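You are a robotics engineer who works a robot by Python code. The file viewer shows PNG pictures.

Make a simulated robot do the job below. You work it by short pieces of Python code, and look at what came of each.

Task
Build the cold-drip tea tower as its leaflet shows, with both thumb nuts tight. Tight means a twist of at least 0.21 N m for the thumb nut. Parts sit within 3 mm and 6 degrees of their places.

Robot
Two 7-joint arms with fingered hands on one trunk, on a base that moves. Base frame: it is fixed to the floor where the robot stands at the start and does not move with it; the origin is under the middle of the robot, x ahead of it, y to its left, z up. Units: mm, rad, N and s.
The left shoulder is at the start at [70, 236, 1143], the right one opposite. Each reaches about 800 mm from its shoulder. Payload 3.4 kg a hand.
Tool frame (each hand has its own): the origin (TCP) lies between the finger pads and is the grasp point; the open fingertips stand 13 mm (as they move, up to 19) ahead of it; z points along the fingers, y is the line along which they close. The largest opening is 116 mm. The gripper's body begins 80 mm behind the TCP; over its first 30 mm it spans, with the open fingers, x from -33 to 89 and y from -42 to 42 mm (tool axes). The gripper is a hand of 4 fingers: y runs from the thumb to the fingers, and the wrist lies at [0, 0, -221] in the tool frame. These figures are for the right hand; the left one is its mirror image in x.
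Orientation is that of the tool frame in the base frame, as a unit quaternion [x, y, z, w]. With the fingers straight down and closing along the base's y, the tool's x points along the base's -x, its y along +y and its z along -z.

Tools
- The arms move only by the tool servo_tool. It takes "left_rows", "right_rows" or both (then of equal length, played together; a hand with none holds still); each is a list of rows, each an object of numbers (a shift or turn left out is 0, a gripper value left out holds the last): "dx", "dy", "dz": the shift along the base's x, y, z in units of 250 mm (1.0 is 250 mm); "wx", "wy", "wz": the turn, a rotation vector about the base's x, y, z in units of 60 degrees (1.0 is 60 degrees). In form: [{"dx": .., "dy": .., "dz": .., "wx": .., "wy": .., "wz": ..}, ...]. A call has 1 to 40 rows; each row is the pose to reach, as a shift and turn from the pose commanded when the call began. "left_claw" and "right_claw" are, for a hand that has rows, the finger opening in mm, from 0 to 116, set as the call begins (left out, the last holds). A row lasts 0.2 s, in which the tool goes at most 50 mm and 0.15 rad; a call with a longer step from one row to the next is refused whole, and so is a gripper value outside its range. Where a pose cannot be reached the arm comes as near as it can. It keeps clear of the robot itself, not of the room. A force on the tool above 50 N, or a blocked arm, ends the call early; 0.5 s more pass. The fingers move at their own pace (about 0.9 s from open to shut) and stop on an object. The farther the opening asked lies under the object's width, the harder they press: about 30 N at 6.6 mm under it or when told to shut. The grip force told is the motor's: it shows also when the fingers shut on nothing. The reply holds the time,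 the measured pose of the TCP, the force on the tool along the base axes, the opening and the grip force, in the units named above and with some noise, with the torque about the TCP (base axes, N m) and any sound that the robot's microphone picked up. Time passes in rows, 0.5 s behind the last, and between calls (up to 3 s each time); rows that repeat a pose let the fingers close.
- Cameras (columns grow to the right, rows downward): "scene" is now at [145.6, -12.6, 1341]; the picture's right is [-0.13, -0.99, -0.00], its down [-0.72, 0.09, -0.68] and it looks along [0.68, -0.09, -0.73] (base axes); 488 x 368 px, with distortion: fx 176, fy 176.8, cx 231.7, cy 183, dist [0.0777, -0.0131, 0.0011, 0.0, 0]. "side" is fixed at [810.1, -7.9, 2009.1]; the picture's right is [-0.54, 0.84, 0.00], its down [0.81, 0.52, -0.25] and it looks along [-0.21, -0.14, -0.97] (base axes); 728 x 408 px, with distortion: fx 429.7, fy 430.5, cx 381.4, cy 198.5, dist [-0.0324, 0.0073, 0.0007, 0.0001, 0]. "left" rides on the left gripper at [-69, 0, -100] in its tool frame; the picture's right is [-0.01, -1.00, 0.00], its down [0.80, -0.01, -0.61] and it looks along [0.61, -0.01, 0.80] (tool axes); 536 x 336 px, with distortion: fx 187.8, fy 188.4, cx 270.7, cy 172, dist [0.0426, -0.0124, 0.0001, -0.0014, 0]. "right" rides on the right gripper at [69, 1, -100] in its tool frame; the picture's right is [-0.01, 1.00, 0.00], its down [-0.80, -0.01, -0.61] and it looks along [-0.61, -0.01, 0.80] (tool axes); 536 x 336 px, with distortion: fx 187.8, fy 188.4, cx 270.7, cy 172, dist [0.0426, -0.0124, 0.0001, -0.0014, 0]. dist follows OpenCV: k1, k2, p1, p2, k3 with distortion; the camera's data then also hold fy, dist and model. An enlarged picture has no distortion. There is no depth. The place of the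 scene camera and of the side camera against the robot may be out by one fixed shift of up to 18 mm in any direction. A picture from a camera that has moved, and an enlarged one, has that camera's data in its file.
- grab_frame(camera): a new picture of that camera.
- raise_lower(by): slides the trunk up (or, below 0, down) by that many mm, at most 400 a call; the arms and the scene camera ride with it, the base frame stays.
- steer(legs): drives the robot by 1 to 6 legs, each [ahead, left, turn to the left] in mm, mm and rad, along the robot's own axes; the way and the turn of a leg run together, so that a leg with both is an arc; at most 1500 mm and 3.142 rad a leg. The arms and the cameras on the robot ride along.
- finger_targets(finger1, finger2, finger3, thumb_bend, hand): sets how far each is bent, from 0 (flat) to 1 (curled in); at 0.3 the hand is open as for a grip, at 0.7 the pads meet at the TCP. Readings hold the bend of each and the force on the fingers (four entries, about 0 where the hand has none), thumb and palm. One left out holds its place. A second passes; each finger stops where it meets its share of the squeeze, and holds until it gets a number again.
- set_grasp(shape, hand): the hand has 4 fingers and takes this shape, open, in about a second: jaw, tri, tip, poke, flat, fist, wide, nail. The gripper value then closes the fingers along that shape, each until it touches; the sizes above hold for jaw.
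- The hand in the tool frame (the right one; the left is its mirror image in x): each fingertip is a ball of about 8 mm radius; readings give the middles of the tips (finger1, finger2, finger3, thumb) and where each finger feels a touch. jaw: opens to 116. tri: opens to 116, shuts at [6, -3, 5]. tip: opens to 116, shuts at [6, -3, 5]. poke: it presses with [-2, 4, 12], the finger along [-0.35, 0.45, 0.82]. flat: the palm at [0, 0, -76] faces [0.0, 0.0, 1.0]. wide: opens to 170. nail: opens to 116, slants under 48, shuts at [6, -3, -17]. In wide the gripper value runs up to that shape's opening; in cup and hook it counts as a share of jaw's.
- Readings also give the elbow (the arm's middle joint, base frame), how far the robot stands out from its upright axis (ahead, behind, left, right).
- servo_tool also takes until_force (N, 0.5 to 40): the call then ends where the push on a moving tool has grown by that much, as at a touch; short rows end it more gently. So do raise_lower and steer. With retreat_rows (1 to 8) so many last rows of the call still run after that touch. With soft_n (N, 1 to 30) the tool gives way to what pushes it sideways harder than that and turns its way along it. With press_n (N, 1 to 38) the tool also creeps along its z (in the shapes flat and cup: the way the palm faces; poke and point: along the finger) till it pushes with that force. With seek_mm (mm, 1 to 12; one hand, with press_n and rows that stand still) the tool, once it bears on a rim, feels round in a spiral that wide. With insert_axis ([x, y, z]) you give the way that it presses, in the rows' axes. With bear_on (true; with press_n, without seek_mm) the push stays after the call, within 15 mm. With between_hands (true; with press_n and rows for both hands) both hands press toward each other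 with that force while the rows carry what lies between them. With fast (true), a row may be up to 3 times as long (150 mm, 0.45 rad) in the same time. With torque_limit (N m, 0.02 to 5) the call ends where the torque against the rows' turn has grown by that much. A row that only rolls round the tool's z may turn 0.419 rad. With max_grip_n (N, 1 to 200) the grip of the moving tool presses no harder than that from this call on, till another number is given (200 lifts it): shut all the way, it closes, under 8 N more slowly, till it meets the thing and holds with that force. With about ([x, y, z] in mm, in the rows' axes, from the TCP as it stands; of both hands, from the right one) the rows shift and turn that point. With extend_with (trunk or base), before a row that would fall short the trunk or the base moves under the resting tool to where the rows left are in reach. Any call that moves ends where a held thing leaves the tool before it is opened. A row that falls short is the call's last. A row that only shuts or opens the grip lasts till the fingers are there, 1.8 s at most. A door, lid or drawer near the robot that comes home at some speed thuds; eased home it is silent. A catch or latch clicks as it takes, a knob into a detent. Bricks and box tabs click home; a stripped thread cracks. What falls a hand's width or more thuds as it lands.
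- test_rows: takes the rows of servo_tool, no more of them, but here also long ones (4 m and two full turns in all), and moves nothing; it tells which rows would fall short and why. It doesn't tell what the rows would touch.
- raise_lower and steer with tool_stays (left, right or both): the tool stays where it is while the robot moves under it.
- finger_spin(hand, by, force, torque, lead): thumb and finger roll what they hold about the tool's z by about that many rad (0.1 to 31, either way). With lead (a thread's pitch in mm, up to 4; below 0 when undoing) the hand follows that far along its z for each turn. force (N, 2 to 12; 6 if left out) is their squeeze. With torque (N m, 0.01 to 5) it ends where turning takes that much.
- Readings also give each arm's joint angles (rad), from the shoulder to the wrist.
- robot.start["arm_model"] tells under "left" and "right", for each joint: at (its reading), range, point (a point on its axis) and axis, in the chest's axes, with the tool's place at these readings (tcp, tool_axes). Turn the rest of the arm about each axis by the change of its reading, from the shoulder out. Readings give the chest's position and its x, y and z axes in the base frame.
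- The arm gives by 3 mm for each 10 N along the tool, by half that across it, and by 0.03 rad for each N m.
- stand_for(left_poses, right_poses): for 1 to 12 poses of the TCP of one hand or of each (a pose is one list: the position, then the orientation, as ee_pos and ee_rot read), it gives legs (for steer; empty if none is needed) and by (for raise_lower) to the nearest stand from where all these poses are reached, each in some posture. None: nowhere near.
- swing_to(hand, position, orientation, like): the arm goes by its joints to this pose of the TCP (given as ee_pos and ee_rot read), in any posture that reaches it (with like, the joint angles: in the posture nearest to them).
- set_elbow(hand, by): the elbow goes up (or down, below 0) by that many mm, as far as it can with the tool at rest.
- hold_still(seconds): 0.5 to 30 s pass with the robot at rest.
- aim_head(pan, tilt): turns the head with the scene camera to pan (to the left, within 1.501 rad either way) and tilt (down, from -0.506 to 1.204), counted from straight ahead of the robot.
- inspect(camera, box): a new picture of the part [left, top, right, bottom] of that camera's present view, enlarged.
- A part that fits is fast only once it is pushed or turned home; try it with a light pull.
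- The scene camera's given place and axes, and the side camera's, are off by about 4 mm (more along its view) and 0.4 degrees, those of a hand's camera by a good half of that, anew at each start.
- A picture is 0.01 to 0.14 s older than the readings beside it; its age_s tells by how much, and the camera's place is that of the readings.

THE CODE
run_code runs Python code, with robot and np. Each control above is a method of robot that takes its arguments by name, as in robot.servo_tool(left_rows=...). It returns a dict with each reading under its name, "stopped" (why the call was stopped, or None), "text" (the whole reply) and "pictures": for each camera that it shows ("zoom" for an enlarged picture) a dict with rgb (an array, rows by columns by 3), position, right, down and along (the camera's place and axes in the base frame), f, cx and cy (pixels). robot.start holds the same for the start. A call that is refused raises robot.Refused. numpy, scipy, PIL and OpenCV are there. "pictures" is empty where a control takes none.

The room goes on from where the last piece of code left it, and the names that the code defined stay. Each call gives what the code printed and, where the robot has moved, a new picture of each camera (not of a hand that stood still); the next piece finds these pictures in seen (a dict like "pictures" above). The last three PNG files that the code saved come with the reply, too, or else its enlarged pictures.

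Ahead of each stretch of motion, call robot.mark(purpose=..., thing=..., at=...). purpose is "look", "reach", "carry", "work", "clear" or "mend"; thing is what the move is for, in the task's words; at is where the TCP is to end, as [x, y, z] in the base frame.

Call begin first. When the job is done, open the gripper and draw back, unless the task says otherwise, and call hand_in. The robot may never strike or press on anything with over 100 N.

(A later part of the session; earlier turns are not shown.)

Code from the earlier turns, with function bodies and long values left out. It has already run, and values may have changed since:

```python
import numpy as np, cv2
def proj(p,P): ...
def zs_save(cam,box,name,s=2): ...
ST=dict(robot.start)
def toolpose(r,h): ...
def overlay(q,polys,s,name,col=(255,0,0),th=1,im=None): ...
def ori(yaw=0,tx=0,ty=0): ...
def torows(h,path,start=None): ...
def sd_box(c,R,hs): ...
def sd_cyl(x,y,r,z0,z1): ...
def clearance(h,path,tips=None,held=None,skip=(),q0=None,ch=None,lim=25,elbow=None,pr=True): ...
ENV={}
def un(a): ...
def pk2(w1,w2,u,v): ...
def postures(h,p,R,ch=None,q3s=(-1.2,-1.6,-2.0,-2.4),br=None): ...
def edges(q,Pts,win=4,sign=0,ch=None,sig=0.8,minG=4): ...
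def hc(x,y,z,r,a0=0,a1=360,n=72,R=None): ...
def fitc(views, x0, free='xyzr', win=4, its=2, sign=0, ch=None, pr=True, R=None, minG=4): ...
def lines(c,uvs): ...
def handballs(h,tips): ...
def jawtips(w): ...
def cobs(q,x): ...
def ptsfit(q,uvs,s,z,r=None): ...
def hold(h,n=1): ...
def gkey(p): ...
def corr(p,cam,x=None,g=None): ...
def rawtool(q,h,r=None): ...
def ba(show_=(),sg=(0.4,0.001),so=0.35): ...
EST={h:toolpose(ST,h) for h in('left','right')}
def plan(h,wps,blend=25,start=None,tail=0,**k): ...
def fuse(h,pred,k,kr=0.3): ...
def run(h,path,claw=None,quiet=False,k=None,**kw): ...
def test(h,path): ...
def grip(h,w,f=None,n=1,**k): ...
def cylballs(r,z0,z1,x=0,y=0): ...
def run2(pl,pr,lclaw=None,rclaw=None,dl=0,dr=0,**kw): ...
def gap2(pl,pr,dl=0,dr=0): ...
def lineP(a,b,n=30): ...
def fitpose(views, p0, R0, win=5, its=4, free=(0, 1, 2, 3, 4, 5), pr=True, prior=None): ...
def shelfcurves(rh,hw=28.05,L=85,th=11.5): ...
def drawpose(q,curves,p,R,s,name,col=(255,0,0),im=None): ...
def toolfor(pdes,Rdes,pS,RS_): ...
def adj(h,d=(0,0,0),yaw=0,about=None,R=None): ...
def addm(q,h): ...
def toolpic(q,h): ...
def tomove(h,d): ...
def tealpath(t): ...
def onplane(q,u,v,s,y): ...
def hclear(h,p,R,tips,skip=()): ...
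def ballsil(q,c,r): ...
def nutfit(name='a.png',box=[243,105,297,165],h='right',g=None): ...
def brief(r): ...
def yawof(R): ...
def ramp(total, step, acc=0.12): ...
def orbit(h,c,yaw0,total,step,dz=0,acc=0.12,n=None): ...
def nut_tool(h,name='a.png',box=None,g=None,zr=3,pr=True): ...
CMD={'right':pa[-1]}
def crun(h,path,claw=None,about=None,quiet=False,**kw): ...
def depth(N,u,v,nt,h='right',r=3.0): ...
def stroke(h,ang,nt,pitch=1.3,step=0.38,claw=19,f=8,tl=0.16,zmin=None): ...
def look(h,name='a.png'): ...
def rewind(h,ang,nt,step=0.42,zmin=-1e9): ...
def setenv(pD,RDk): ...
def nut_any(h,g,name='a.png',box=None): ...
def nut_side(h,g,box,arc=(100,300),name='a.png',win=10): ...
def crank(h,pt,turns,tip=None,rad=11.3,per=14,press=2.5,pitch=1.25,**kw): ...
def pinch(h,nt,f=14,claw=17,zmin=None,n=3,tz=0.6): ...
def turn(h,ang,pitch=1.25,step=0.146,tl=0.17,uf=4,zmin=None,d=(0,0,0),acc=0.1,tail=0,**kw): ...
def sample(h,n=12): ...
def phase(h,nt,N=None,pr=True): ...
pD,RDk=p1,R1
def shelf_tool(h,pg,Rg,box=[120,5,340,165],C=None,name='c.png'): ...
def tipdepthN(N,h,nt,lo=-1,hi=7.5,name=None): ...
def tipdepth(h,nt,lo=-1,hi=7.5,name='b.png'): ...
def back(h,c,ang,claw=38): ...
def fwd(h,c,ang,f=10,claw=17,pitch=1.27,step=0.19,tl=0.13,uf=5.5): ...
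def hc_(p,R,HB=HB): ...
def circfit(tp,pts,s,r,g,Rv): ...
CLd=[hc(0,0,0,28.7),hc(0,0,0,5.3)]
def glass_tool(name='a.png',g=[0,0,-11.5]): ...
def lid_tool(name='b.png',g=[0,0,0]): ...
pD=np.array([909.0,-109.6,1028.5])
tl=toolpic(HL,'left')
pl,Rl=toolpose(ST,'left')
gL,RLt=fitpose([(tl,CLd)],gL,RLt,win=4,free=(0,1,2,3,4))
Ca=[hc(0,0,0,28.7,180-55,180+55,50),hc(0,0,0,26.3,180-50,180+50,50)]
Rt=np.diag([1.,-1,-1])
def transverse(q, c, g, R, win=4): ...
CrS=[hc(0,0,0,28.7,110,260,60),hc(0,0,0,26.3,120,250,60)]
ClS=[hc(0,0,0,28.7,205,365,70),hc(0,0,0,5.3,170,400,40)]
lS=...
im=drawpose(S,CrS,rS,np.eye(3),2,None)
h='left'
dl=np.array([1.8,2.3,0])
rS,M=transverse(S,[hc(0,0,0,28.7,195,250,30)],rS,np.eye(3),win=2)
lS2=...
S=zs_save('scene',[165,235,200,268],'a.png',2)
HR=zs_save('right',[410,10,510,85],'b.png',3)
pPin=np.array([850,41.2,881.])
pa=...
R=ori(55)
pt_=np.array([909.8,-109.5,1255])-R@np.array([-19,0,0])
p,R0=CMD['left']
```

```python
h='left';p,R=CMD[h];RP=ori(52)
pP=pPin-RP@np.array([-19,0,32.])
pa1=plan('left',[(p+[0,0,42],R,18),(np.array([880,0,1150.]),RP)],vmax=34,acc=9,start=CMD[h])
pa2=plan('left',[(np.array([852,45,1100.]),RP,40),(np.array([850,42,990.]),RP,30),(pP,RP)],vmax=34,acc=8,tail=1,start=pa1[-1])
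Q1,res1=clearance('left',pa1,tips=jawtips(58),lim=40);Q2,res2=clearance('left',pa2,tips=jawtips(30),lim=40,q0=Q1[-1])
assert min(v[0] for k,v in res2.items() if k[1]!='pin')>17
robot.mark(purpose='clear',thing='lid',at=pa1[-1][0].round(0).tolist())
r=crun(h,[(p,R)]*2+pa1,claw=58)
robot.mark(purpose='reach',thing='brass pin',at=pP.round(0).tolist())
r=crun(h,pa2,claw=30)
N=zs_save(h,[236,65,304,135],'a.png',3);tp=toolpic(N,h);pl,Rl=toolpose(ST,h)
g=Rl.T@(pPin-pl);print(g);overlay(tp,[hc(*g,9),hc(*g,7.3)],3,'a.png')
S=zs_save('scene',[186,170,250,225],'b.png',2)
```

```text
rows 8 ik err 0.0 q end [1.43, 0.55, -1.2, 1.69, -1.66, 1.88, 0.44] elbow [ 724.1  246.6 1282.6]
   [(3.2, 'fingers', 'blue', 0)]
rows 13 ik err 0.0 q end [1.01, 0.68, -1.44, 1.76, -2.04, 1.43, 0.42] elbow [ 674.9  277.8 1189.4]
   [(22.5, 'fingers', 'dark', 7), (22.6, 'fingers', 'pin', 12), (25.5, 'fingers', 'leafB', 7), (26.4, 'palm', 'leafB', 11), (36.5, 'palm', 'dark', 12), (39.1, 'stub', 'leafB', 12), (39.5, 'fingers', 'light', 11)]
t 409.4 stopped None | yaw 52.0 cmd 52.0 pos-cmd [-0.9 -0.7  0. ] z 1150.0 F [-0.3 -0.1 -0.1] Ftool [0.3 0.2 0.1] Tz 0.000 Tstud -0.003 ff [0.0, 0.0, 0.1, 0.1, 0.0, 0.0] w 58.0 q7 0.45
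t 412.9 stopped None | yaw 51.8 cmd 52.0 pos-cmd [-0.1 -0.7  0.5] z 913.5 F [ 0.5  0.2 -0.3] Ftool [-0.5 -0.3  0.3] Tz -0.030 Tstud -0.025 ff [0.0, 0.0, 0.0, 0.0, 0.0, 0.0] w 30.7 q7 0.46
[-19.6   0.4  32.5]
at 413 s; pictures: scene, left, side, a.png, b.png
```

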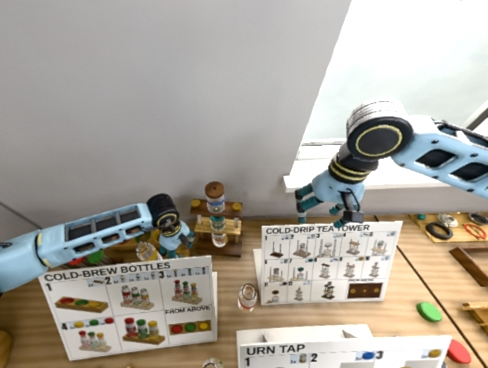

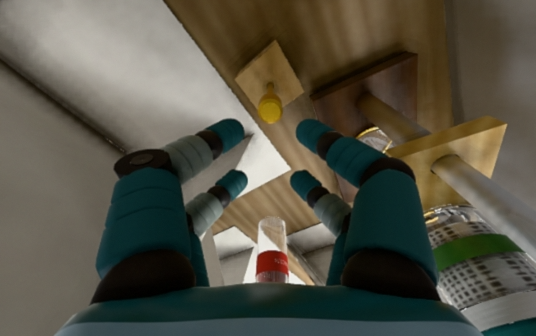

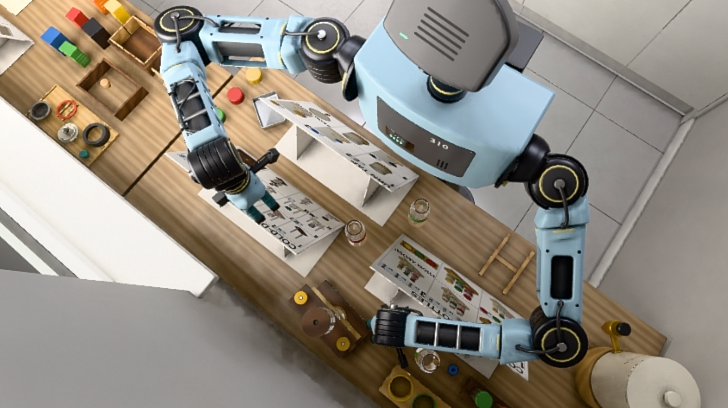

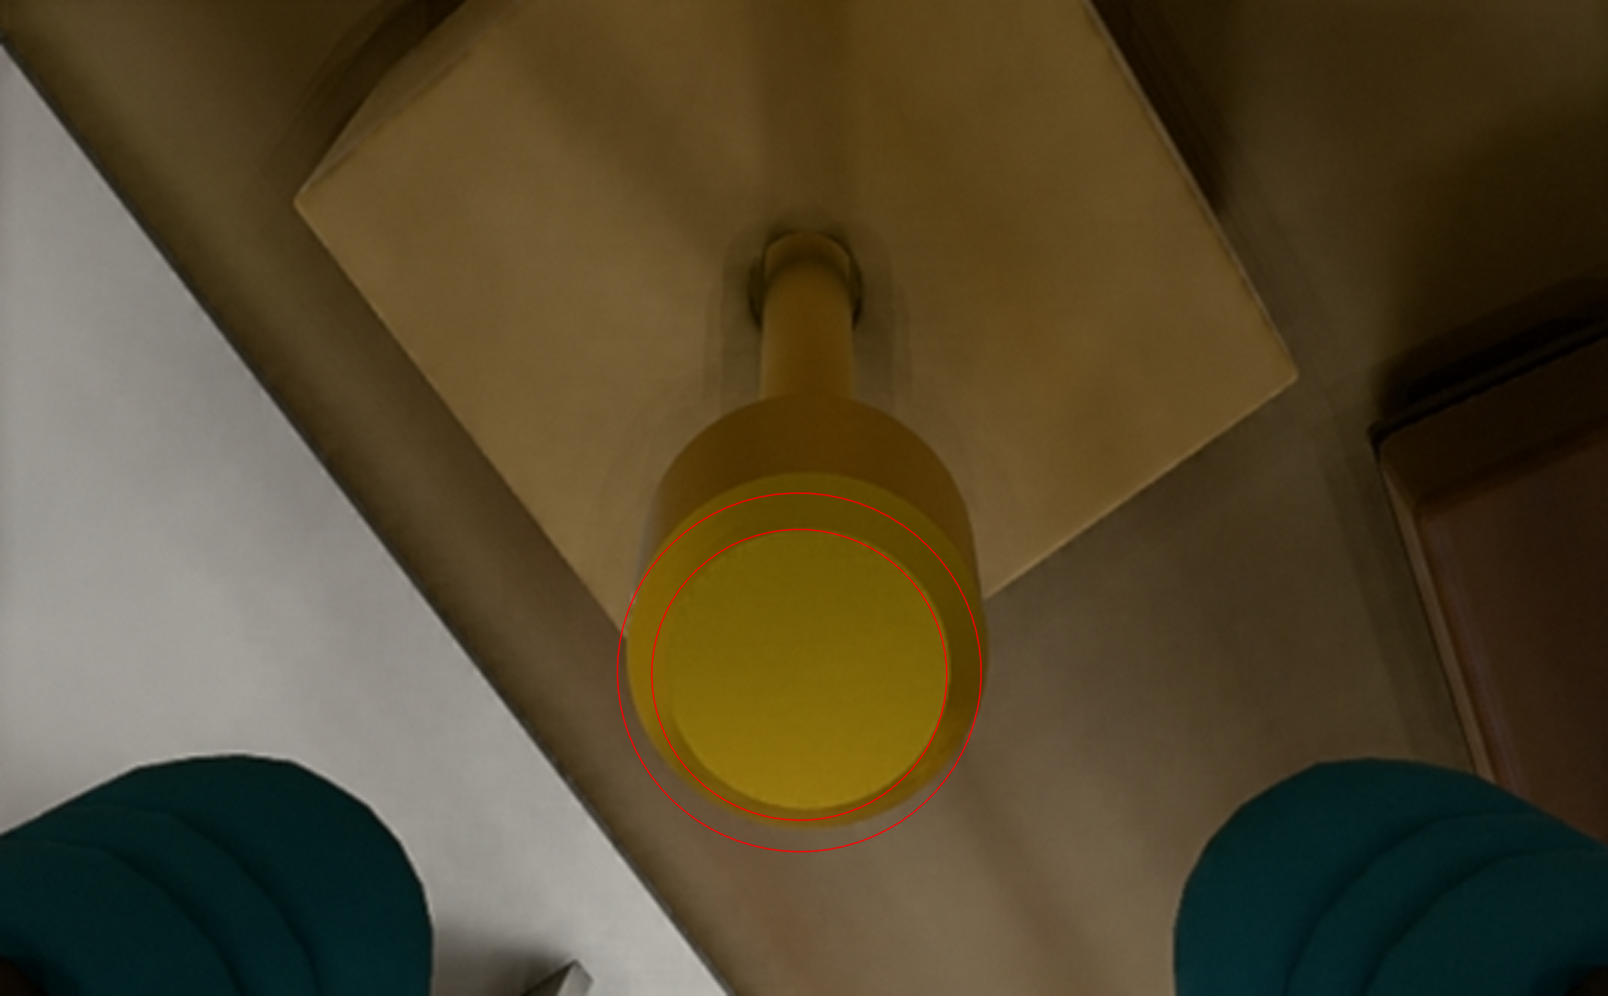

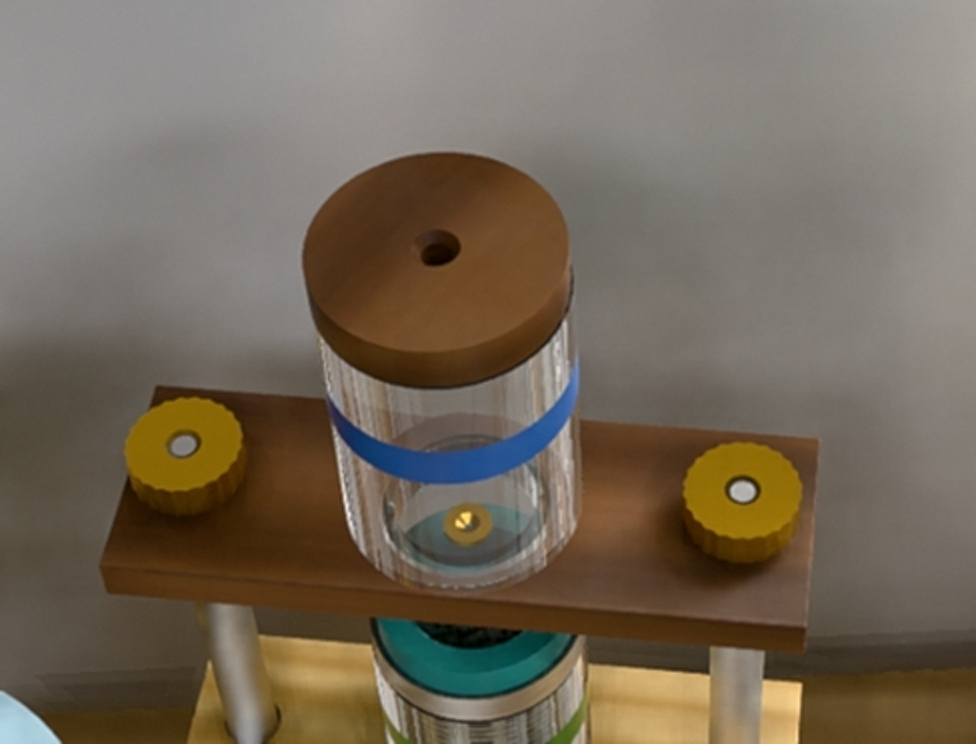

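```python
CP=[hc(0,0,0,7.0),hc(0,0,-2,9.0,180-70,180+70,40),hc(0,0,-2,9.0,-50,50,30),hc(0,0,-14,9.0,180-60,180+60,40)]
gp,_=fitpose([(tp,CP)],g+[-0.3,-0.4,0],Rt,win=4,free=(0,1,2),its=5);print(pl+Rl@gp)
p,R=CMD[h];gp[2]=0.5*(gp[2]+g[2])
d=R@(gp-np.array([-19.5,0.3,-1.5]))
robot.mark(purpose='reach',thing='brass pin',at=(p+d).round(0).tolist())
r=crun(h,[(p+d*[f,f,k],R) for f,k in((0.5,0.15),(1,0.42),(1,0.7),(1,0.92),(1,1))],until_force=5)
def pin_tool(g,name='a.png',free=(0,1,2),R0=None,C=None,box=[245,100,295,160]):
    N=zs_save('left',box,name,3);tp=toolpic(N,'left');R0=Rt if R0 is None else R0;C=C or CP
    gp,Rp=fitpose([(tp,C)],g,R0,win=8,free=free,its=6);drawpose(tp,C+[hc(0,0,-z,3.0) for z in (40,68)],gp,Rp,3,name);return gp,Rp,tp
gp,_,tp=pin_tool([-19.5,0.3,-1.5])
```

```text
pose [-20.03, -0.05, 32.33] rot deg [0.0, 0.0, 0.0] med px 0.19 n 143
[850.6  41.3 881.2]
t 414.8 stopped None | yaw 51.8 cmd 52.0 pos-cmd [-0.5 -0.2 -0.5] z 878.6 F [ 1.1  0.5 -0.6] Ftool [-1.1 -0.6  0.6] Tz 0.030 Tstud 0.041 ff [0.0, 0.0, 0.0, 0.0, 0.0, 0.0] w 30.7 q7 0.43
pose [-18.88, -0.38, 0.0] rot deg [0.0, 0.0, 0.0] med px 0.18 n 65
at 415 s; pictures: scene, left, side, a.png
```

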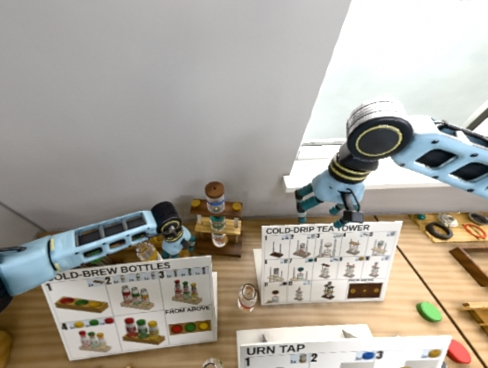

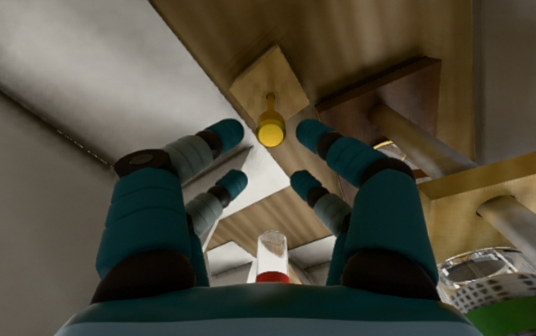

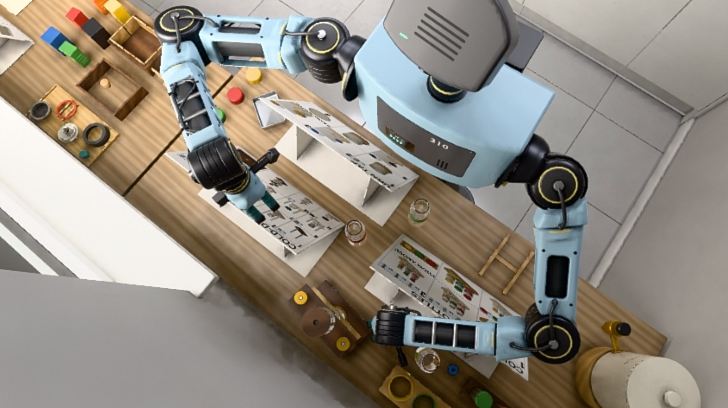

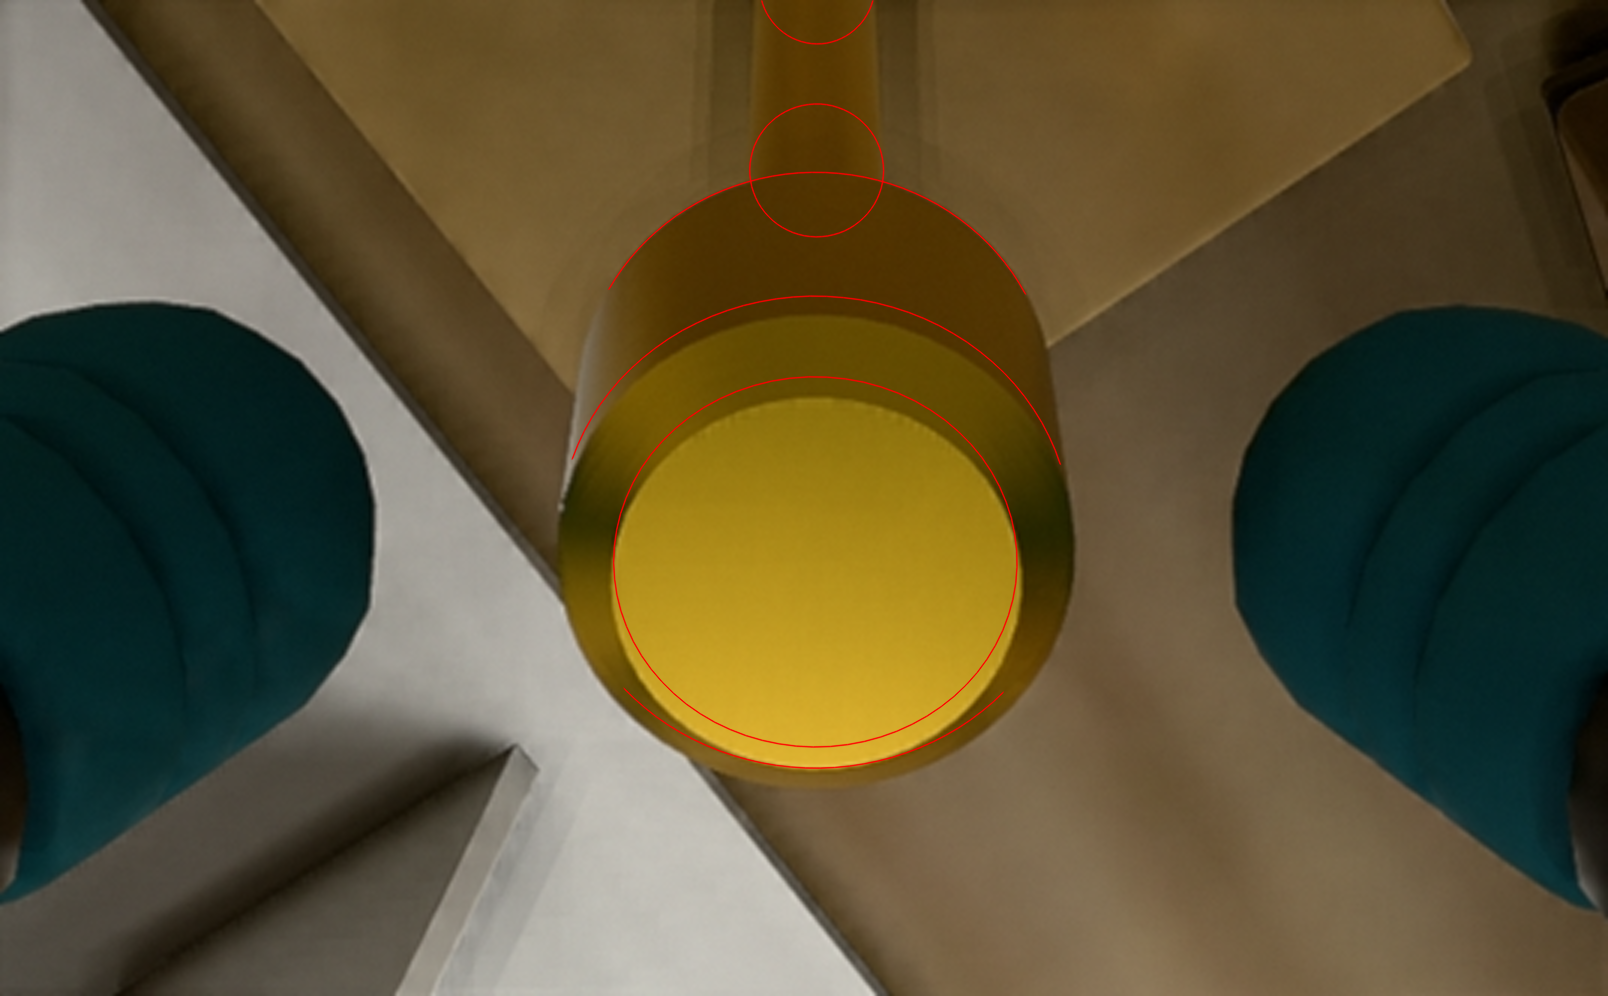

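```python
CPt=[hc(0,0,0,7.05),hc(0,0,-2,9.0,180-70,180+70,40),hc(0,0,-2,9.0,-50,50,30)]
gp,_=fitpose([(tp,CPt)],[-18.9,-0.4,-1.5],Rt,win=3,free=(0,1,2),its=5)
for hh in (15,16,17):
    uv=(proj(tp,gp+np.array([-9,0,hh]))+.5)*3-.5;print(hh,uv.round())
im=drawpose(tp,CPt+[hc(0,0,-16,9.0,120,240,40)],gp,Rt,3,None)
overlay(tp,[ballsil(tp,np.array([-19.4,y,4.8]),7.6) for y in(23.2,-23.2)],3,'a.png',im=im,col=(0,255,0))
```

```text
pose [-18.72, -0.42, -1.25] rot deg [0.0, 0.0, 0.0] med px 0.13 n 140
15 [819. 179.]
16 [819. 169.]
17 [819. 160.]
at 415 s; pictures: a.png
```

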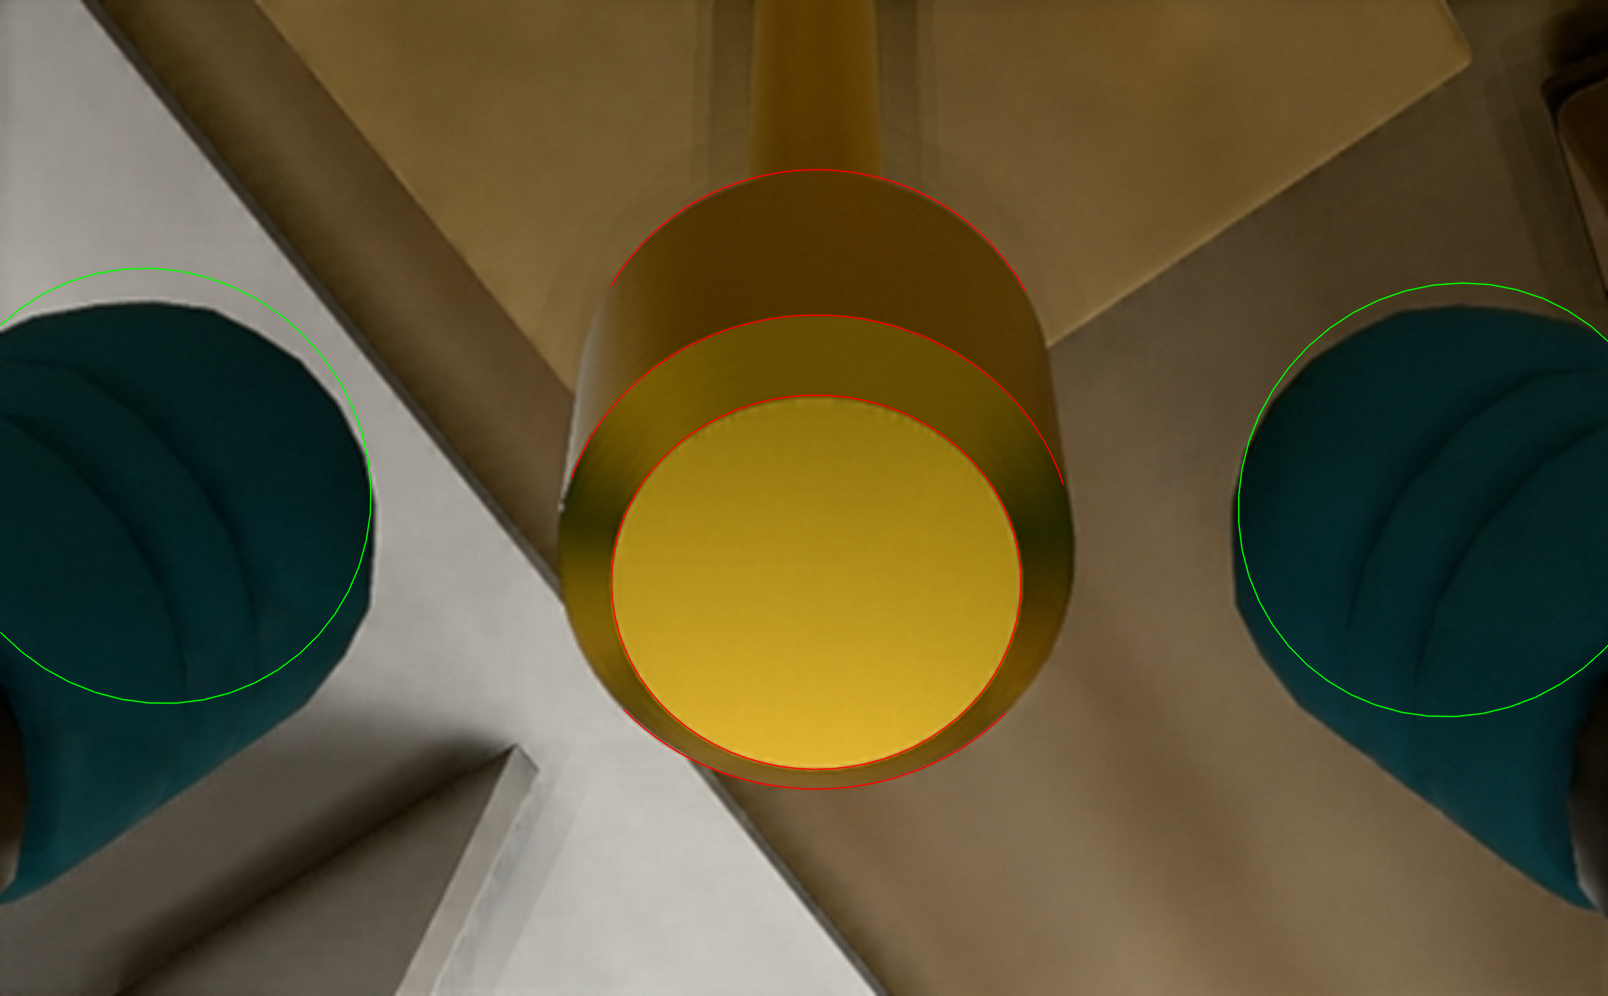

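```python
r=crun(h,[CMD[h]]*5,claw=6,max_grip_n=9)
print(r['left_fingertips'],r.get('left_touch'))
CP=[hc(0,0,0,7.05),hc(0,0,-2,9.0,180-55,180+55,40),hc(0,0,-2,9.0,-45,45,30),hc(0,0,-15.8,9.0,180-55,180+55,40)]
N=zs_save('left',[240,80,300,160],'a.png',3);tp=toolpic(N,'left')
gp,Rp=fitpose([(tp,CP)],gp+[0,0.4,-0.5],Rt,win=4,free=(0,1,2),its=5);drawpose(tp,CP+[hc(0,0,-z,3.0) for z in (40,68)],gp,Rp,3,'a.png')
G=zs_save('side',[285,280,365,360],'b.png',2);S=zs_save('scene',[192,170,240,212],'c.png',2)
pT,_=fitpose([(S,[hc(0,0,0,28.7),hc(0,0,0,5.3)]),(G,[hc(0,0,0,28.7),hc(0,0,0,5.3)])],[909.8,-109.2,1121.6],np.eye(3),win=4,free=(0,1,2))
for q,n in((G,'b.png'),(S,'c.png')): drawpose(q,CLd,pT,np.eye(3),2,n)
```

```text
t 416.4 stopped None | yaw 51.8 cmd 52.0 pos-cmd [-0.3 -0.3 -0.7] z 878.4 F [-0.1  0.   0.1] Ftool [ 0.   0.1 -0.1] Tz -0.030 Tstud -0.032 ff [8.2, 0.0, 0.1, 0.1, 8.2, 0.0] w 13.5 q7 0.43
[[-19.1, 15.0, 3.6], [18.1, 6.8, 0.7], [19.0, -5.8, 1.5], [-19.6, -14.4, 4.5]] [[-18.6, 9.4, 4.5], None, None, [-18.4, -8.3, 4.1]]
pose [-18.67, 0.76, -1.79] rot deg [0.0, 0.0, 0.0] med px 0.20 n 176
pose [911.4, -108.94, 1120.71] rot deg [0.0, 0.0, 0.0] med px 0.42 n 256
at 416 s; pictures: scene, left, side, a.png, b.png, c.png
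```

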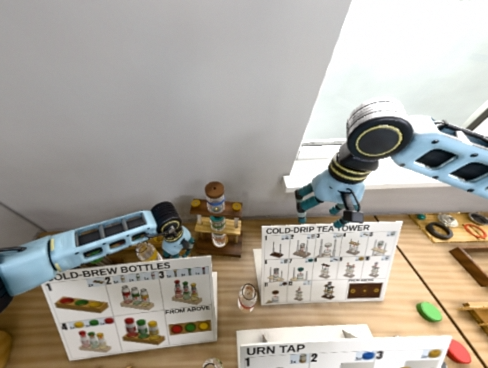

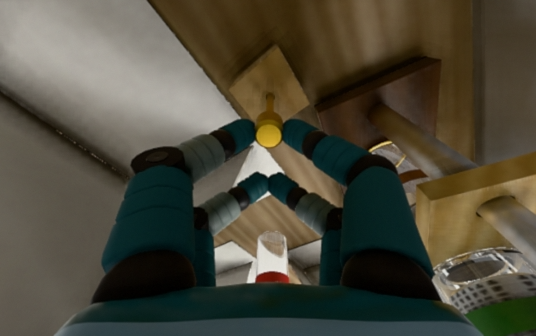

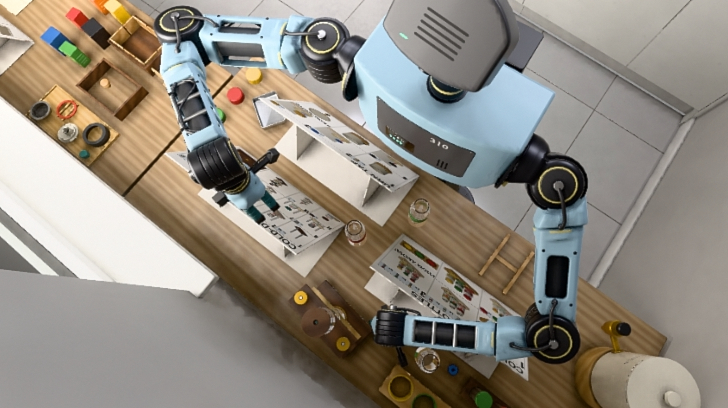

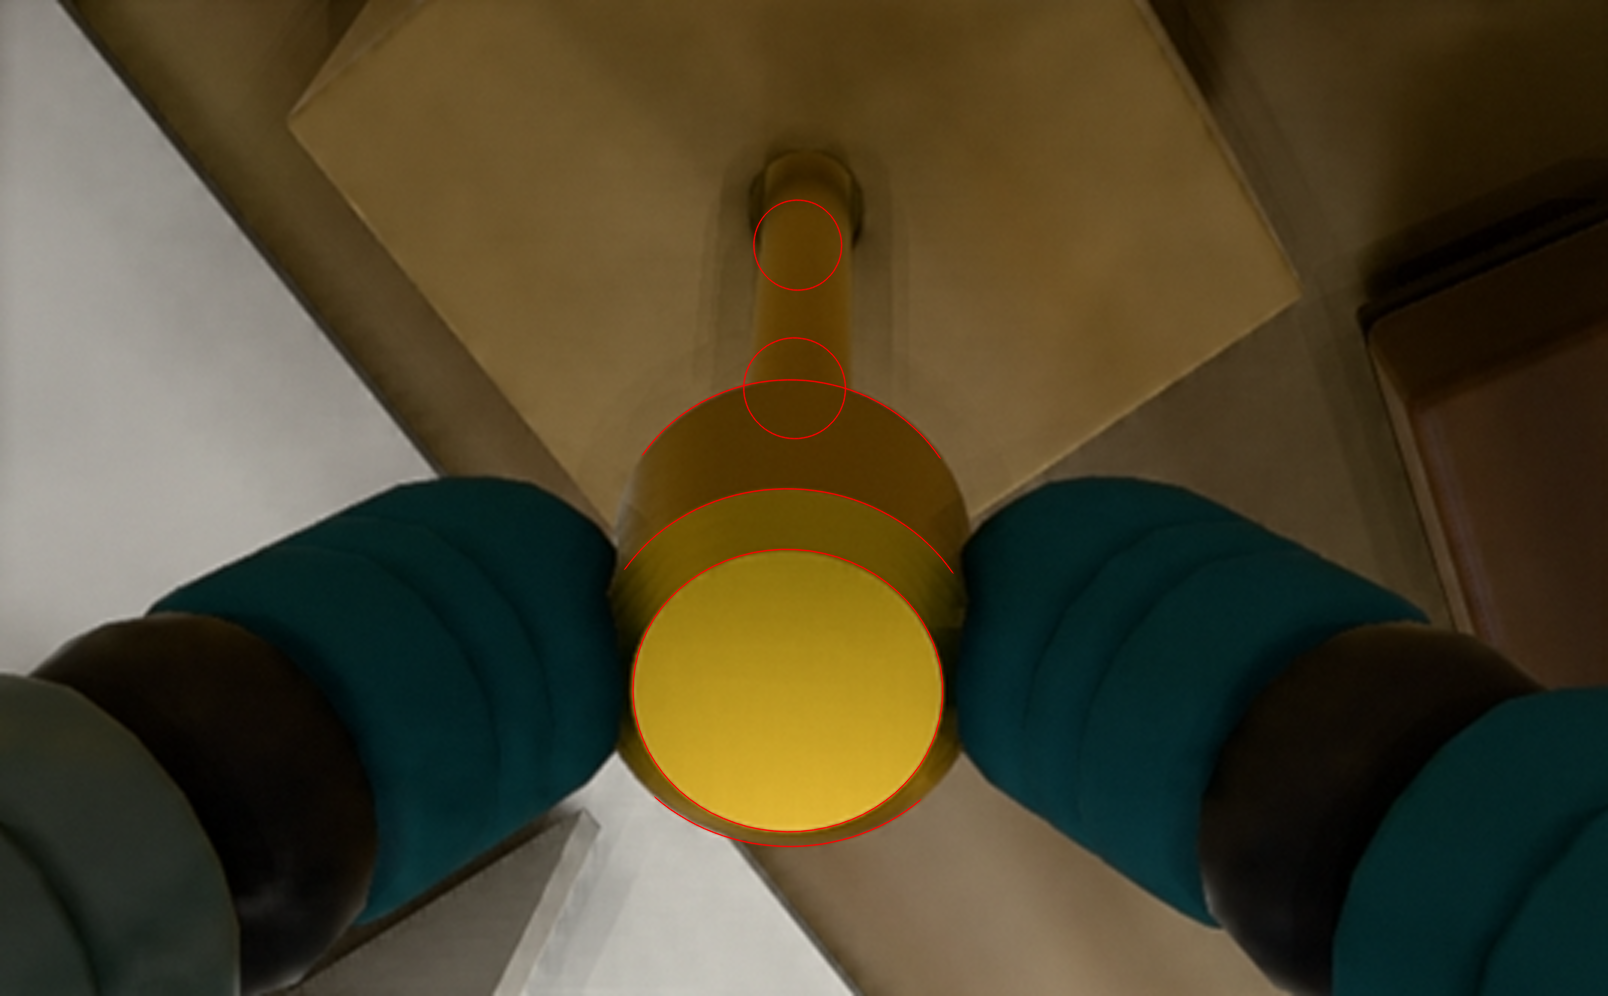

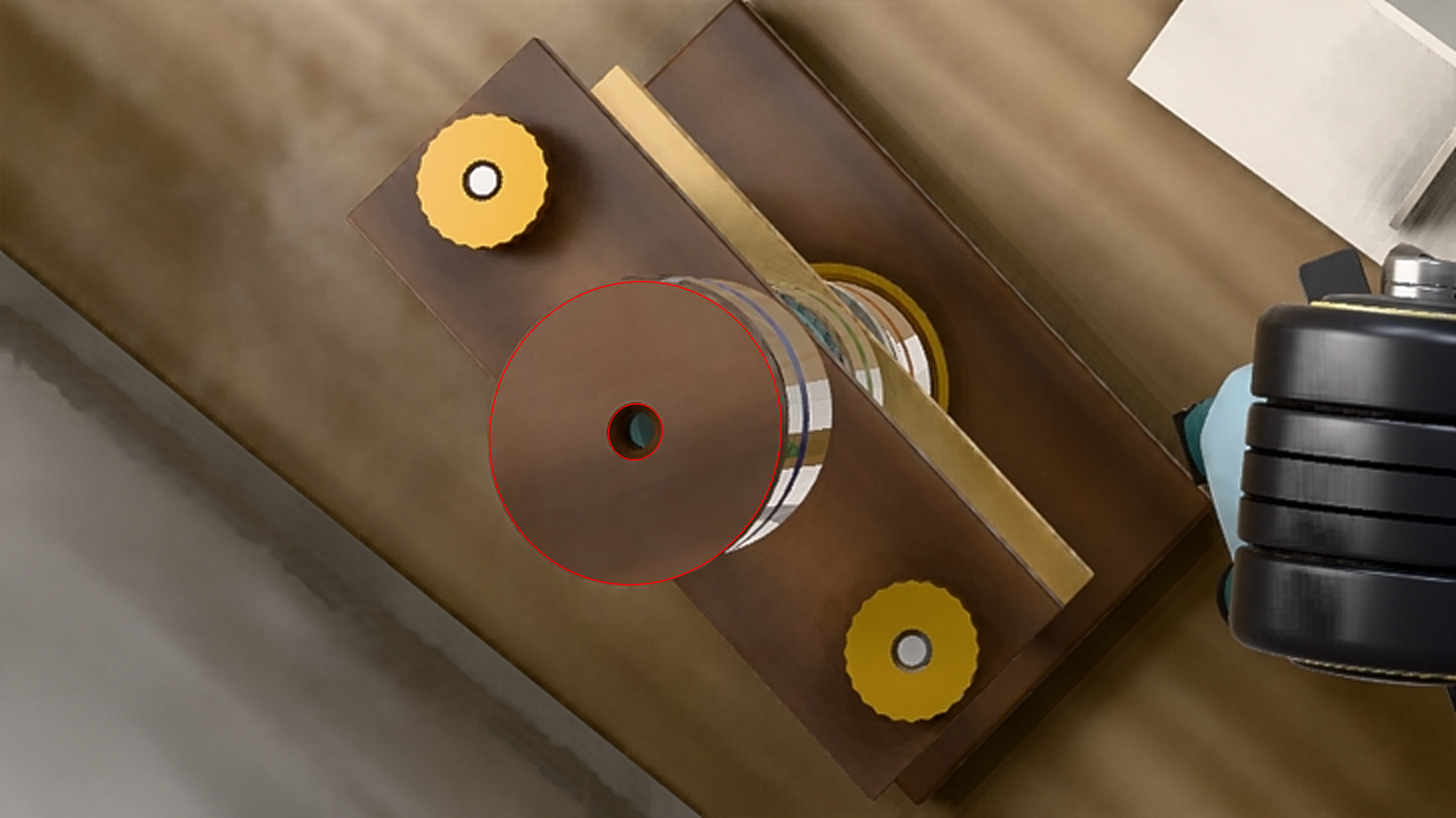

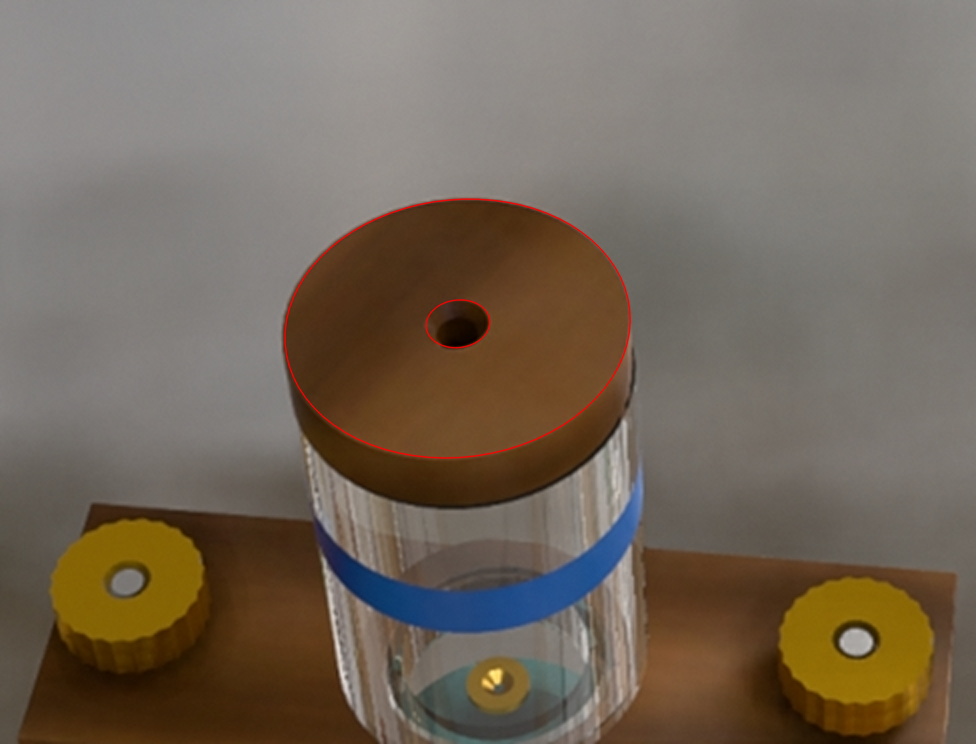

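```python
nR,_=fitpose([(G,[hc(0,0,0,14.07),hc(0,0,0,4.37)])],np.r_[(pD+RDk@[-68,0,0])[:2],1043.2],np.eye(3),win=5,free=(0,1))
nLl,_=fitpose([(G,[hc(0,0,0,14.07),hc(0,0,0,4.37)])],np.r_[(pD+RDk@[68,0,0])[:2],1043.2],np.eye(3),win=5,free=(0,1))
lt,_=fitpose([(G,CLd)],[911.2,-109,1121.5],np.eye(3),win=3,free=(0,1))
axisT=(nR+nLl)/2;print('axis',axisT,'spacing',np.linalg.norm(nR-nLl),'lid - axis',lt-axisT)
p,R=CMD[h];ENV['pin']=sd_box(np.array([850,41,790.]),np.eye(3),[30,30,24])
pHP=np.array([911.0,-109.0,1121.3+116.5+12])-R@np.r_[gp[:2],0]
pa=plan('left',[(p+[0,0,75],R,10),(np.array([845,40,1060.]),R,30),(np.array([850,35,1215.]),R,70),(pHP+[-5,12,10],R,12),(pHP,R)],vmax=34,acc=6,tail=1,start=CMD[h])
heldP=[[gp[0],gp[1],z,3.2] for z in range(16,117,5)]
Q,res=clearance('left',pa,tips=jawtips(14),held=heldP,lim=35,skip=('table',));print(np.round([x[0] for x in pa]));print(robot.test_rows(left_rows=torows('left',pa,CMD[h]))['text'].split('\n')[0]);gap2(pa,[EST['right']])
```

```text
pose [893.81, -175.37, 1043.2] rot deg [0.0, 0.0, 0.0] med px 0.20 n 144
pose [924.49, -42.86, 1043.2] rot deg [0.0, 0.0, 0.0] med px 0.14 n 142
pose [911.35, -109.02, 1121.5] rot deg [0.0, 0.0, 0.0] med px 0.20 n 134
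axis [ 909.1 -109.1 1043.2] spacing 136.0209822844321 lid - axis [ 2.2  0.1 78.3]
rows 21 ik err 0.0 q end [1.76, 0.06, -1.29, 1.12, -1.52, 1.92, 0.43] elbow [ 744.3  116.5 1367.1]
   [(-25.5, 'held', 'pin', 1), (9.0, 'held', 'blue', 19), (22.4, 'fingers', 'leafB', 5), (26.9, 'palm', 'leafB', 2), (29.1, 'fingers', 'dark', 5), (29.1, 'fingers', 'light', 0)]
[[ 839.   26.  884.]
 [ 839.   26.  894.]
 [ 839.   26.  911.]
 [ 839.   26.  933.]
 [ 839.   27.  961.]
 [ 841.   31.  993.]
 [ 843.   36. 1026.]
 [ 845.   39. 1059.]
 [ 846.   39. 1092.]
 [ 847.   38. 1126.]
 [ 848.   36. 1159.]
 [ 852.   27. 1191.]
 [ 859.    6. 1216.]
 [ 867.  -21. 1232.]
 [ 876.  -51. 1241.]
 [ 884.  -77. 1249.]
 [ 891.  -97. 1255.]
 [ 895. -112. 1258.]
 [ 899. -121. 1253.]
 [ 900. -124. 1250.]
 [ 900. -124. 1250.]]
every row is in reach
gap between arms 165 at row 19
at 416 s; pictures: scene, side
```

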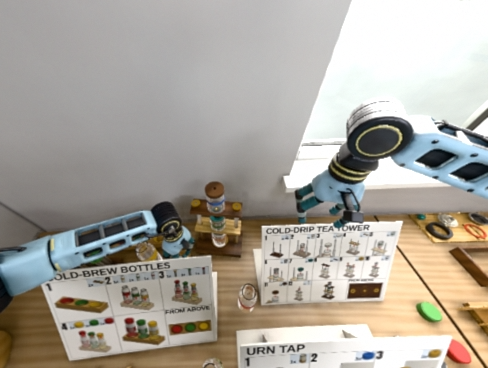

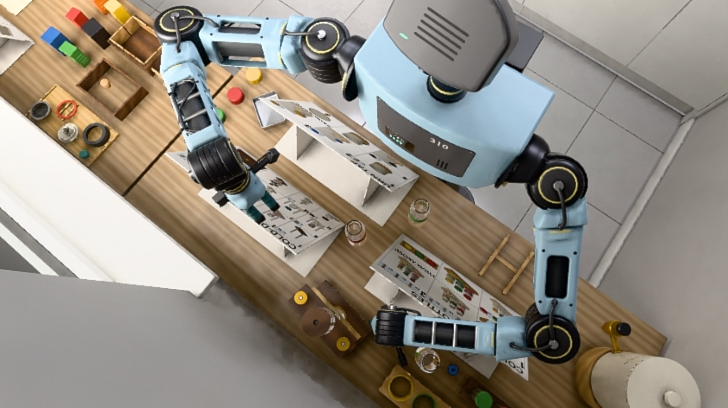

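```python
pa=plan('left',[(p+[0,0,80],R,10),(np.array([845,40,1060.]),R,30),(np.array([850,35,1235.]),R,70),(pHP+[-5,14,16],R,14),(pHP,R)],vmax=30,acc=4.5,tail=1,start=CMD[h])
print(len(pa),np.round([x[0][2] for x in pa]))
robot.mark(purpose='carry',thing='brass pin',at=pHP.round(0).tolist())
r=crun(h,pa)
N=zs_save('left',[230,60,310,160],'a.png',3);tp=toolpic(N,'left');pl,Rl=toolpose(ST,h)
gp,Rp=fitpose([(tp,CP)],gp,Rt,win=4,free=(0,1,2),its=5)
hl=Rl.T@(pT-pl);print('hole expected',hl)
drawpose(tp,CLd,hl,Rl.T,3,'a.png',col=(0,255,0),im=drawpose(tp,CP+[hc(0,0,-z,3.0) for z in (60,112)],gp,Rp,3,None))
S=zs_save('scene',[185,150,240,205],'b.png',2)
HR=zs_save('right',[456,140,536,240],'c.png',2)
```

```text
25 [ 883.  891.  902.  919.  939.  963.  991. 1020. 1048. 1077. 1106. 1134. 1163. 1192. 1217. 1236. 1247. 1253. 1258. 1262. 1264. 1258. 1252. 1250. 1250.]
t 422.4 stopped None | yaw 51.8 cmd 52.0 pos-cmd [-1.7 -1.1  0.9] z 1250.7 F [ 0.4  0.1 -0.8] Ftool [-0.3 -0.3  0.8] Tz 0.010 Tstud 0.015 ff [8.1, 0.0, 0.0, 0.0, 8.0, 0.1] w 13.5 q7 0.43
pose [-18.6, 0.57, -1.73] rot deg [0.0, 0.0, 0.0] med px 0.19 n 173
hole expected [-20.8  -0.3 130. ]
at 422 s; pictures: scene, left, side, a.png, b.png, c.png
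```

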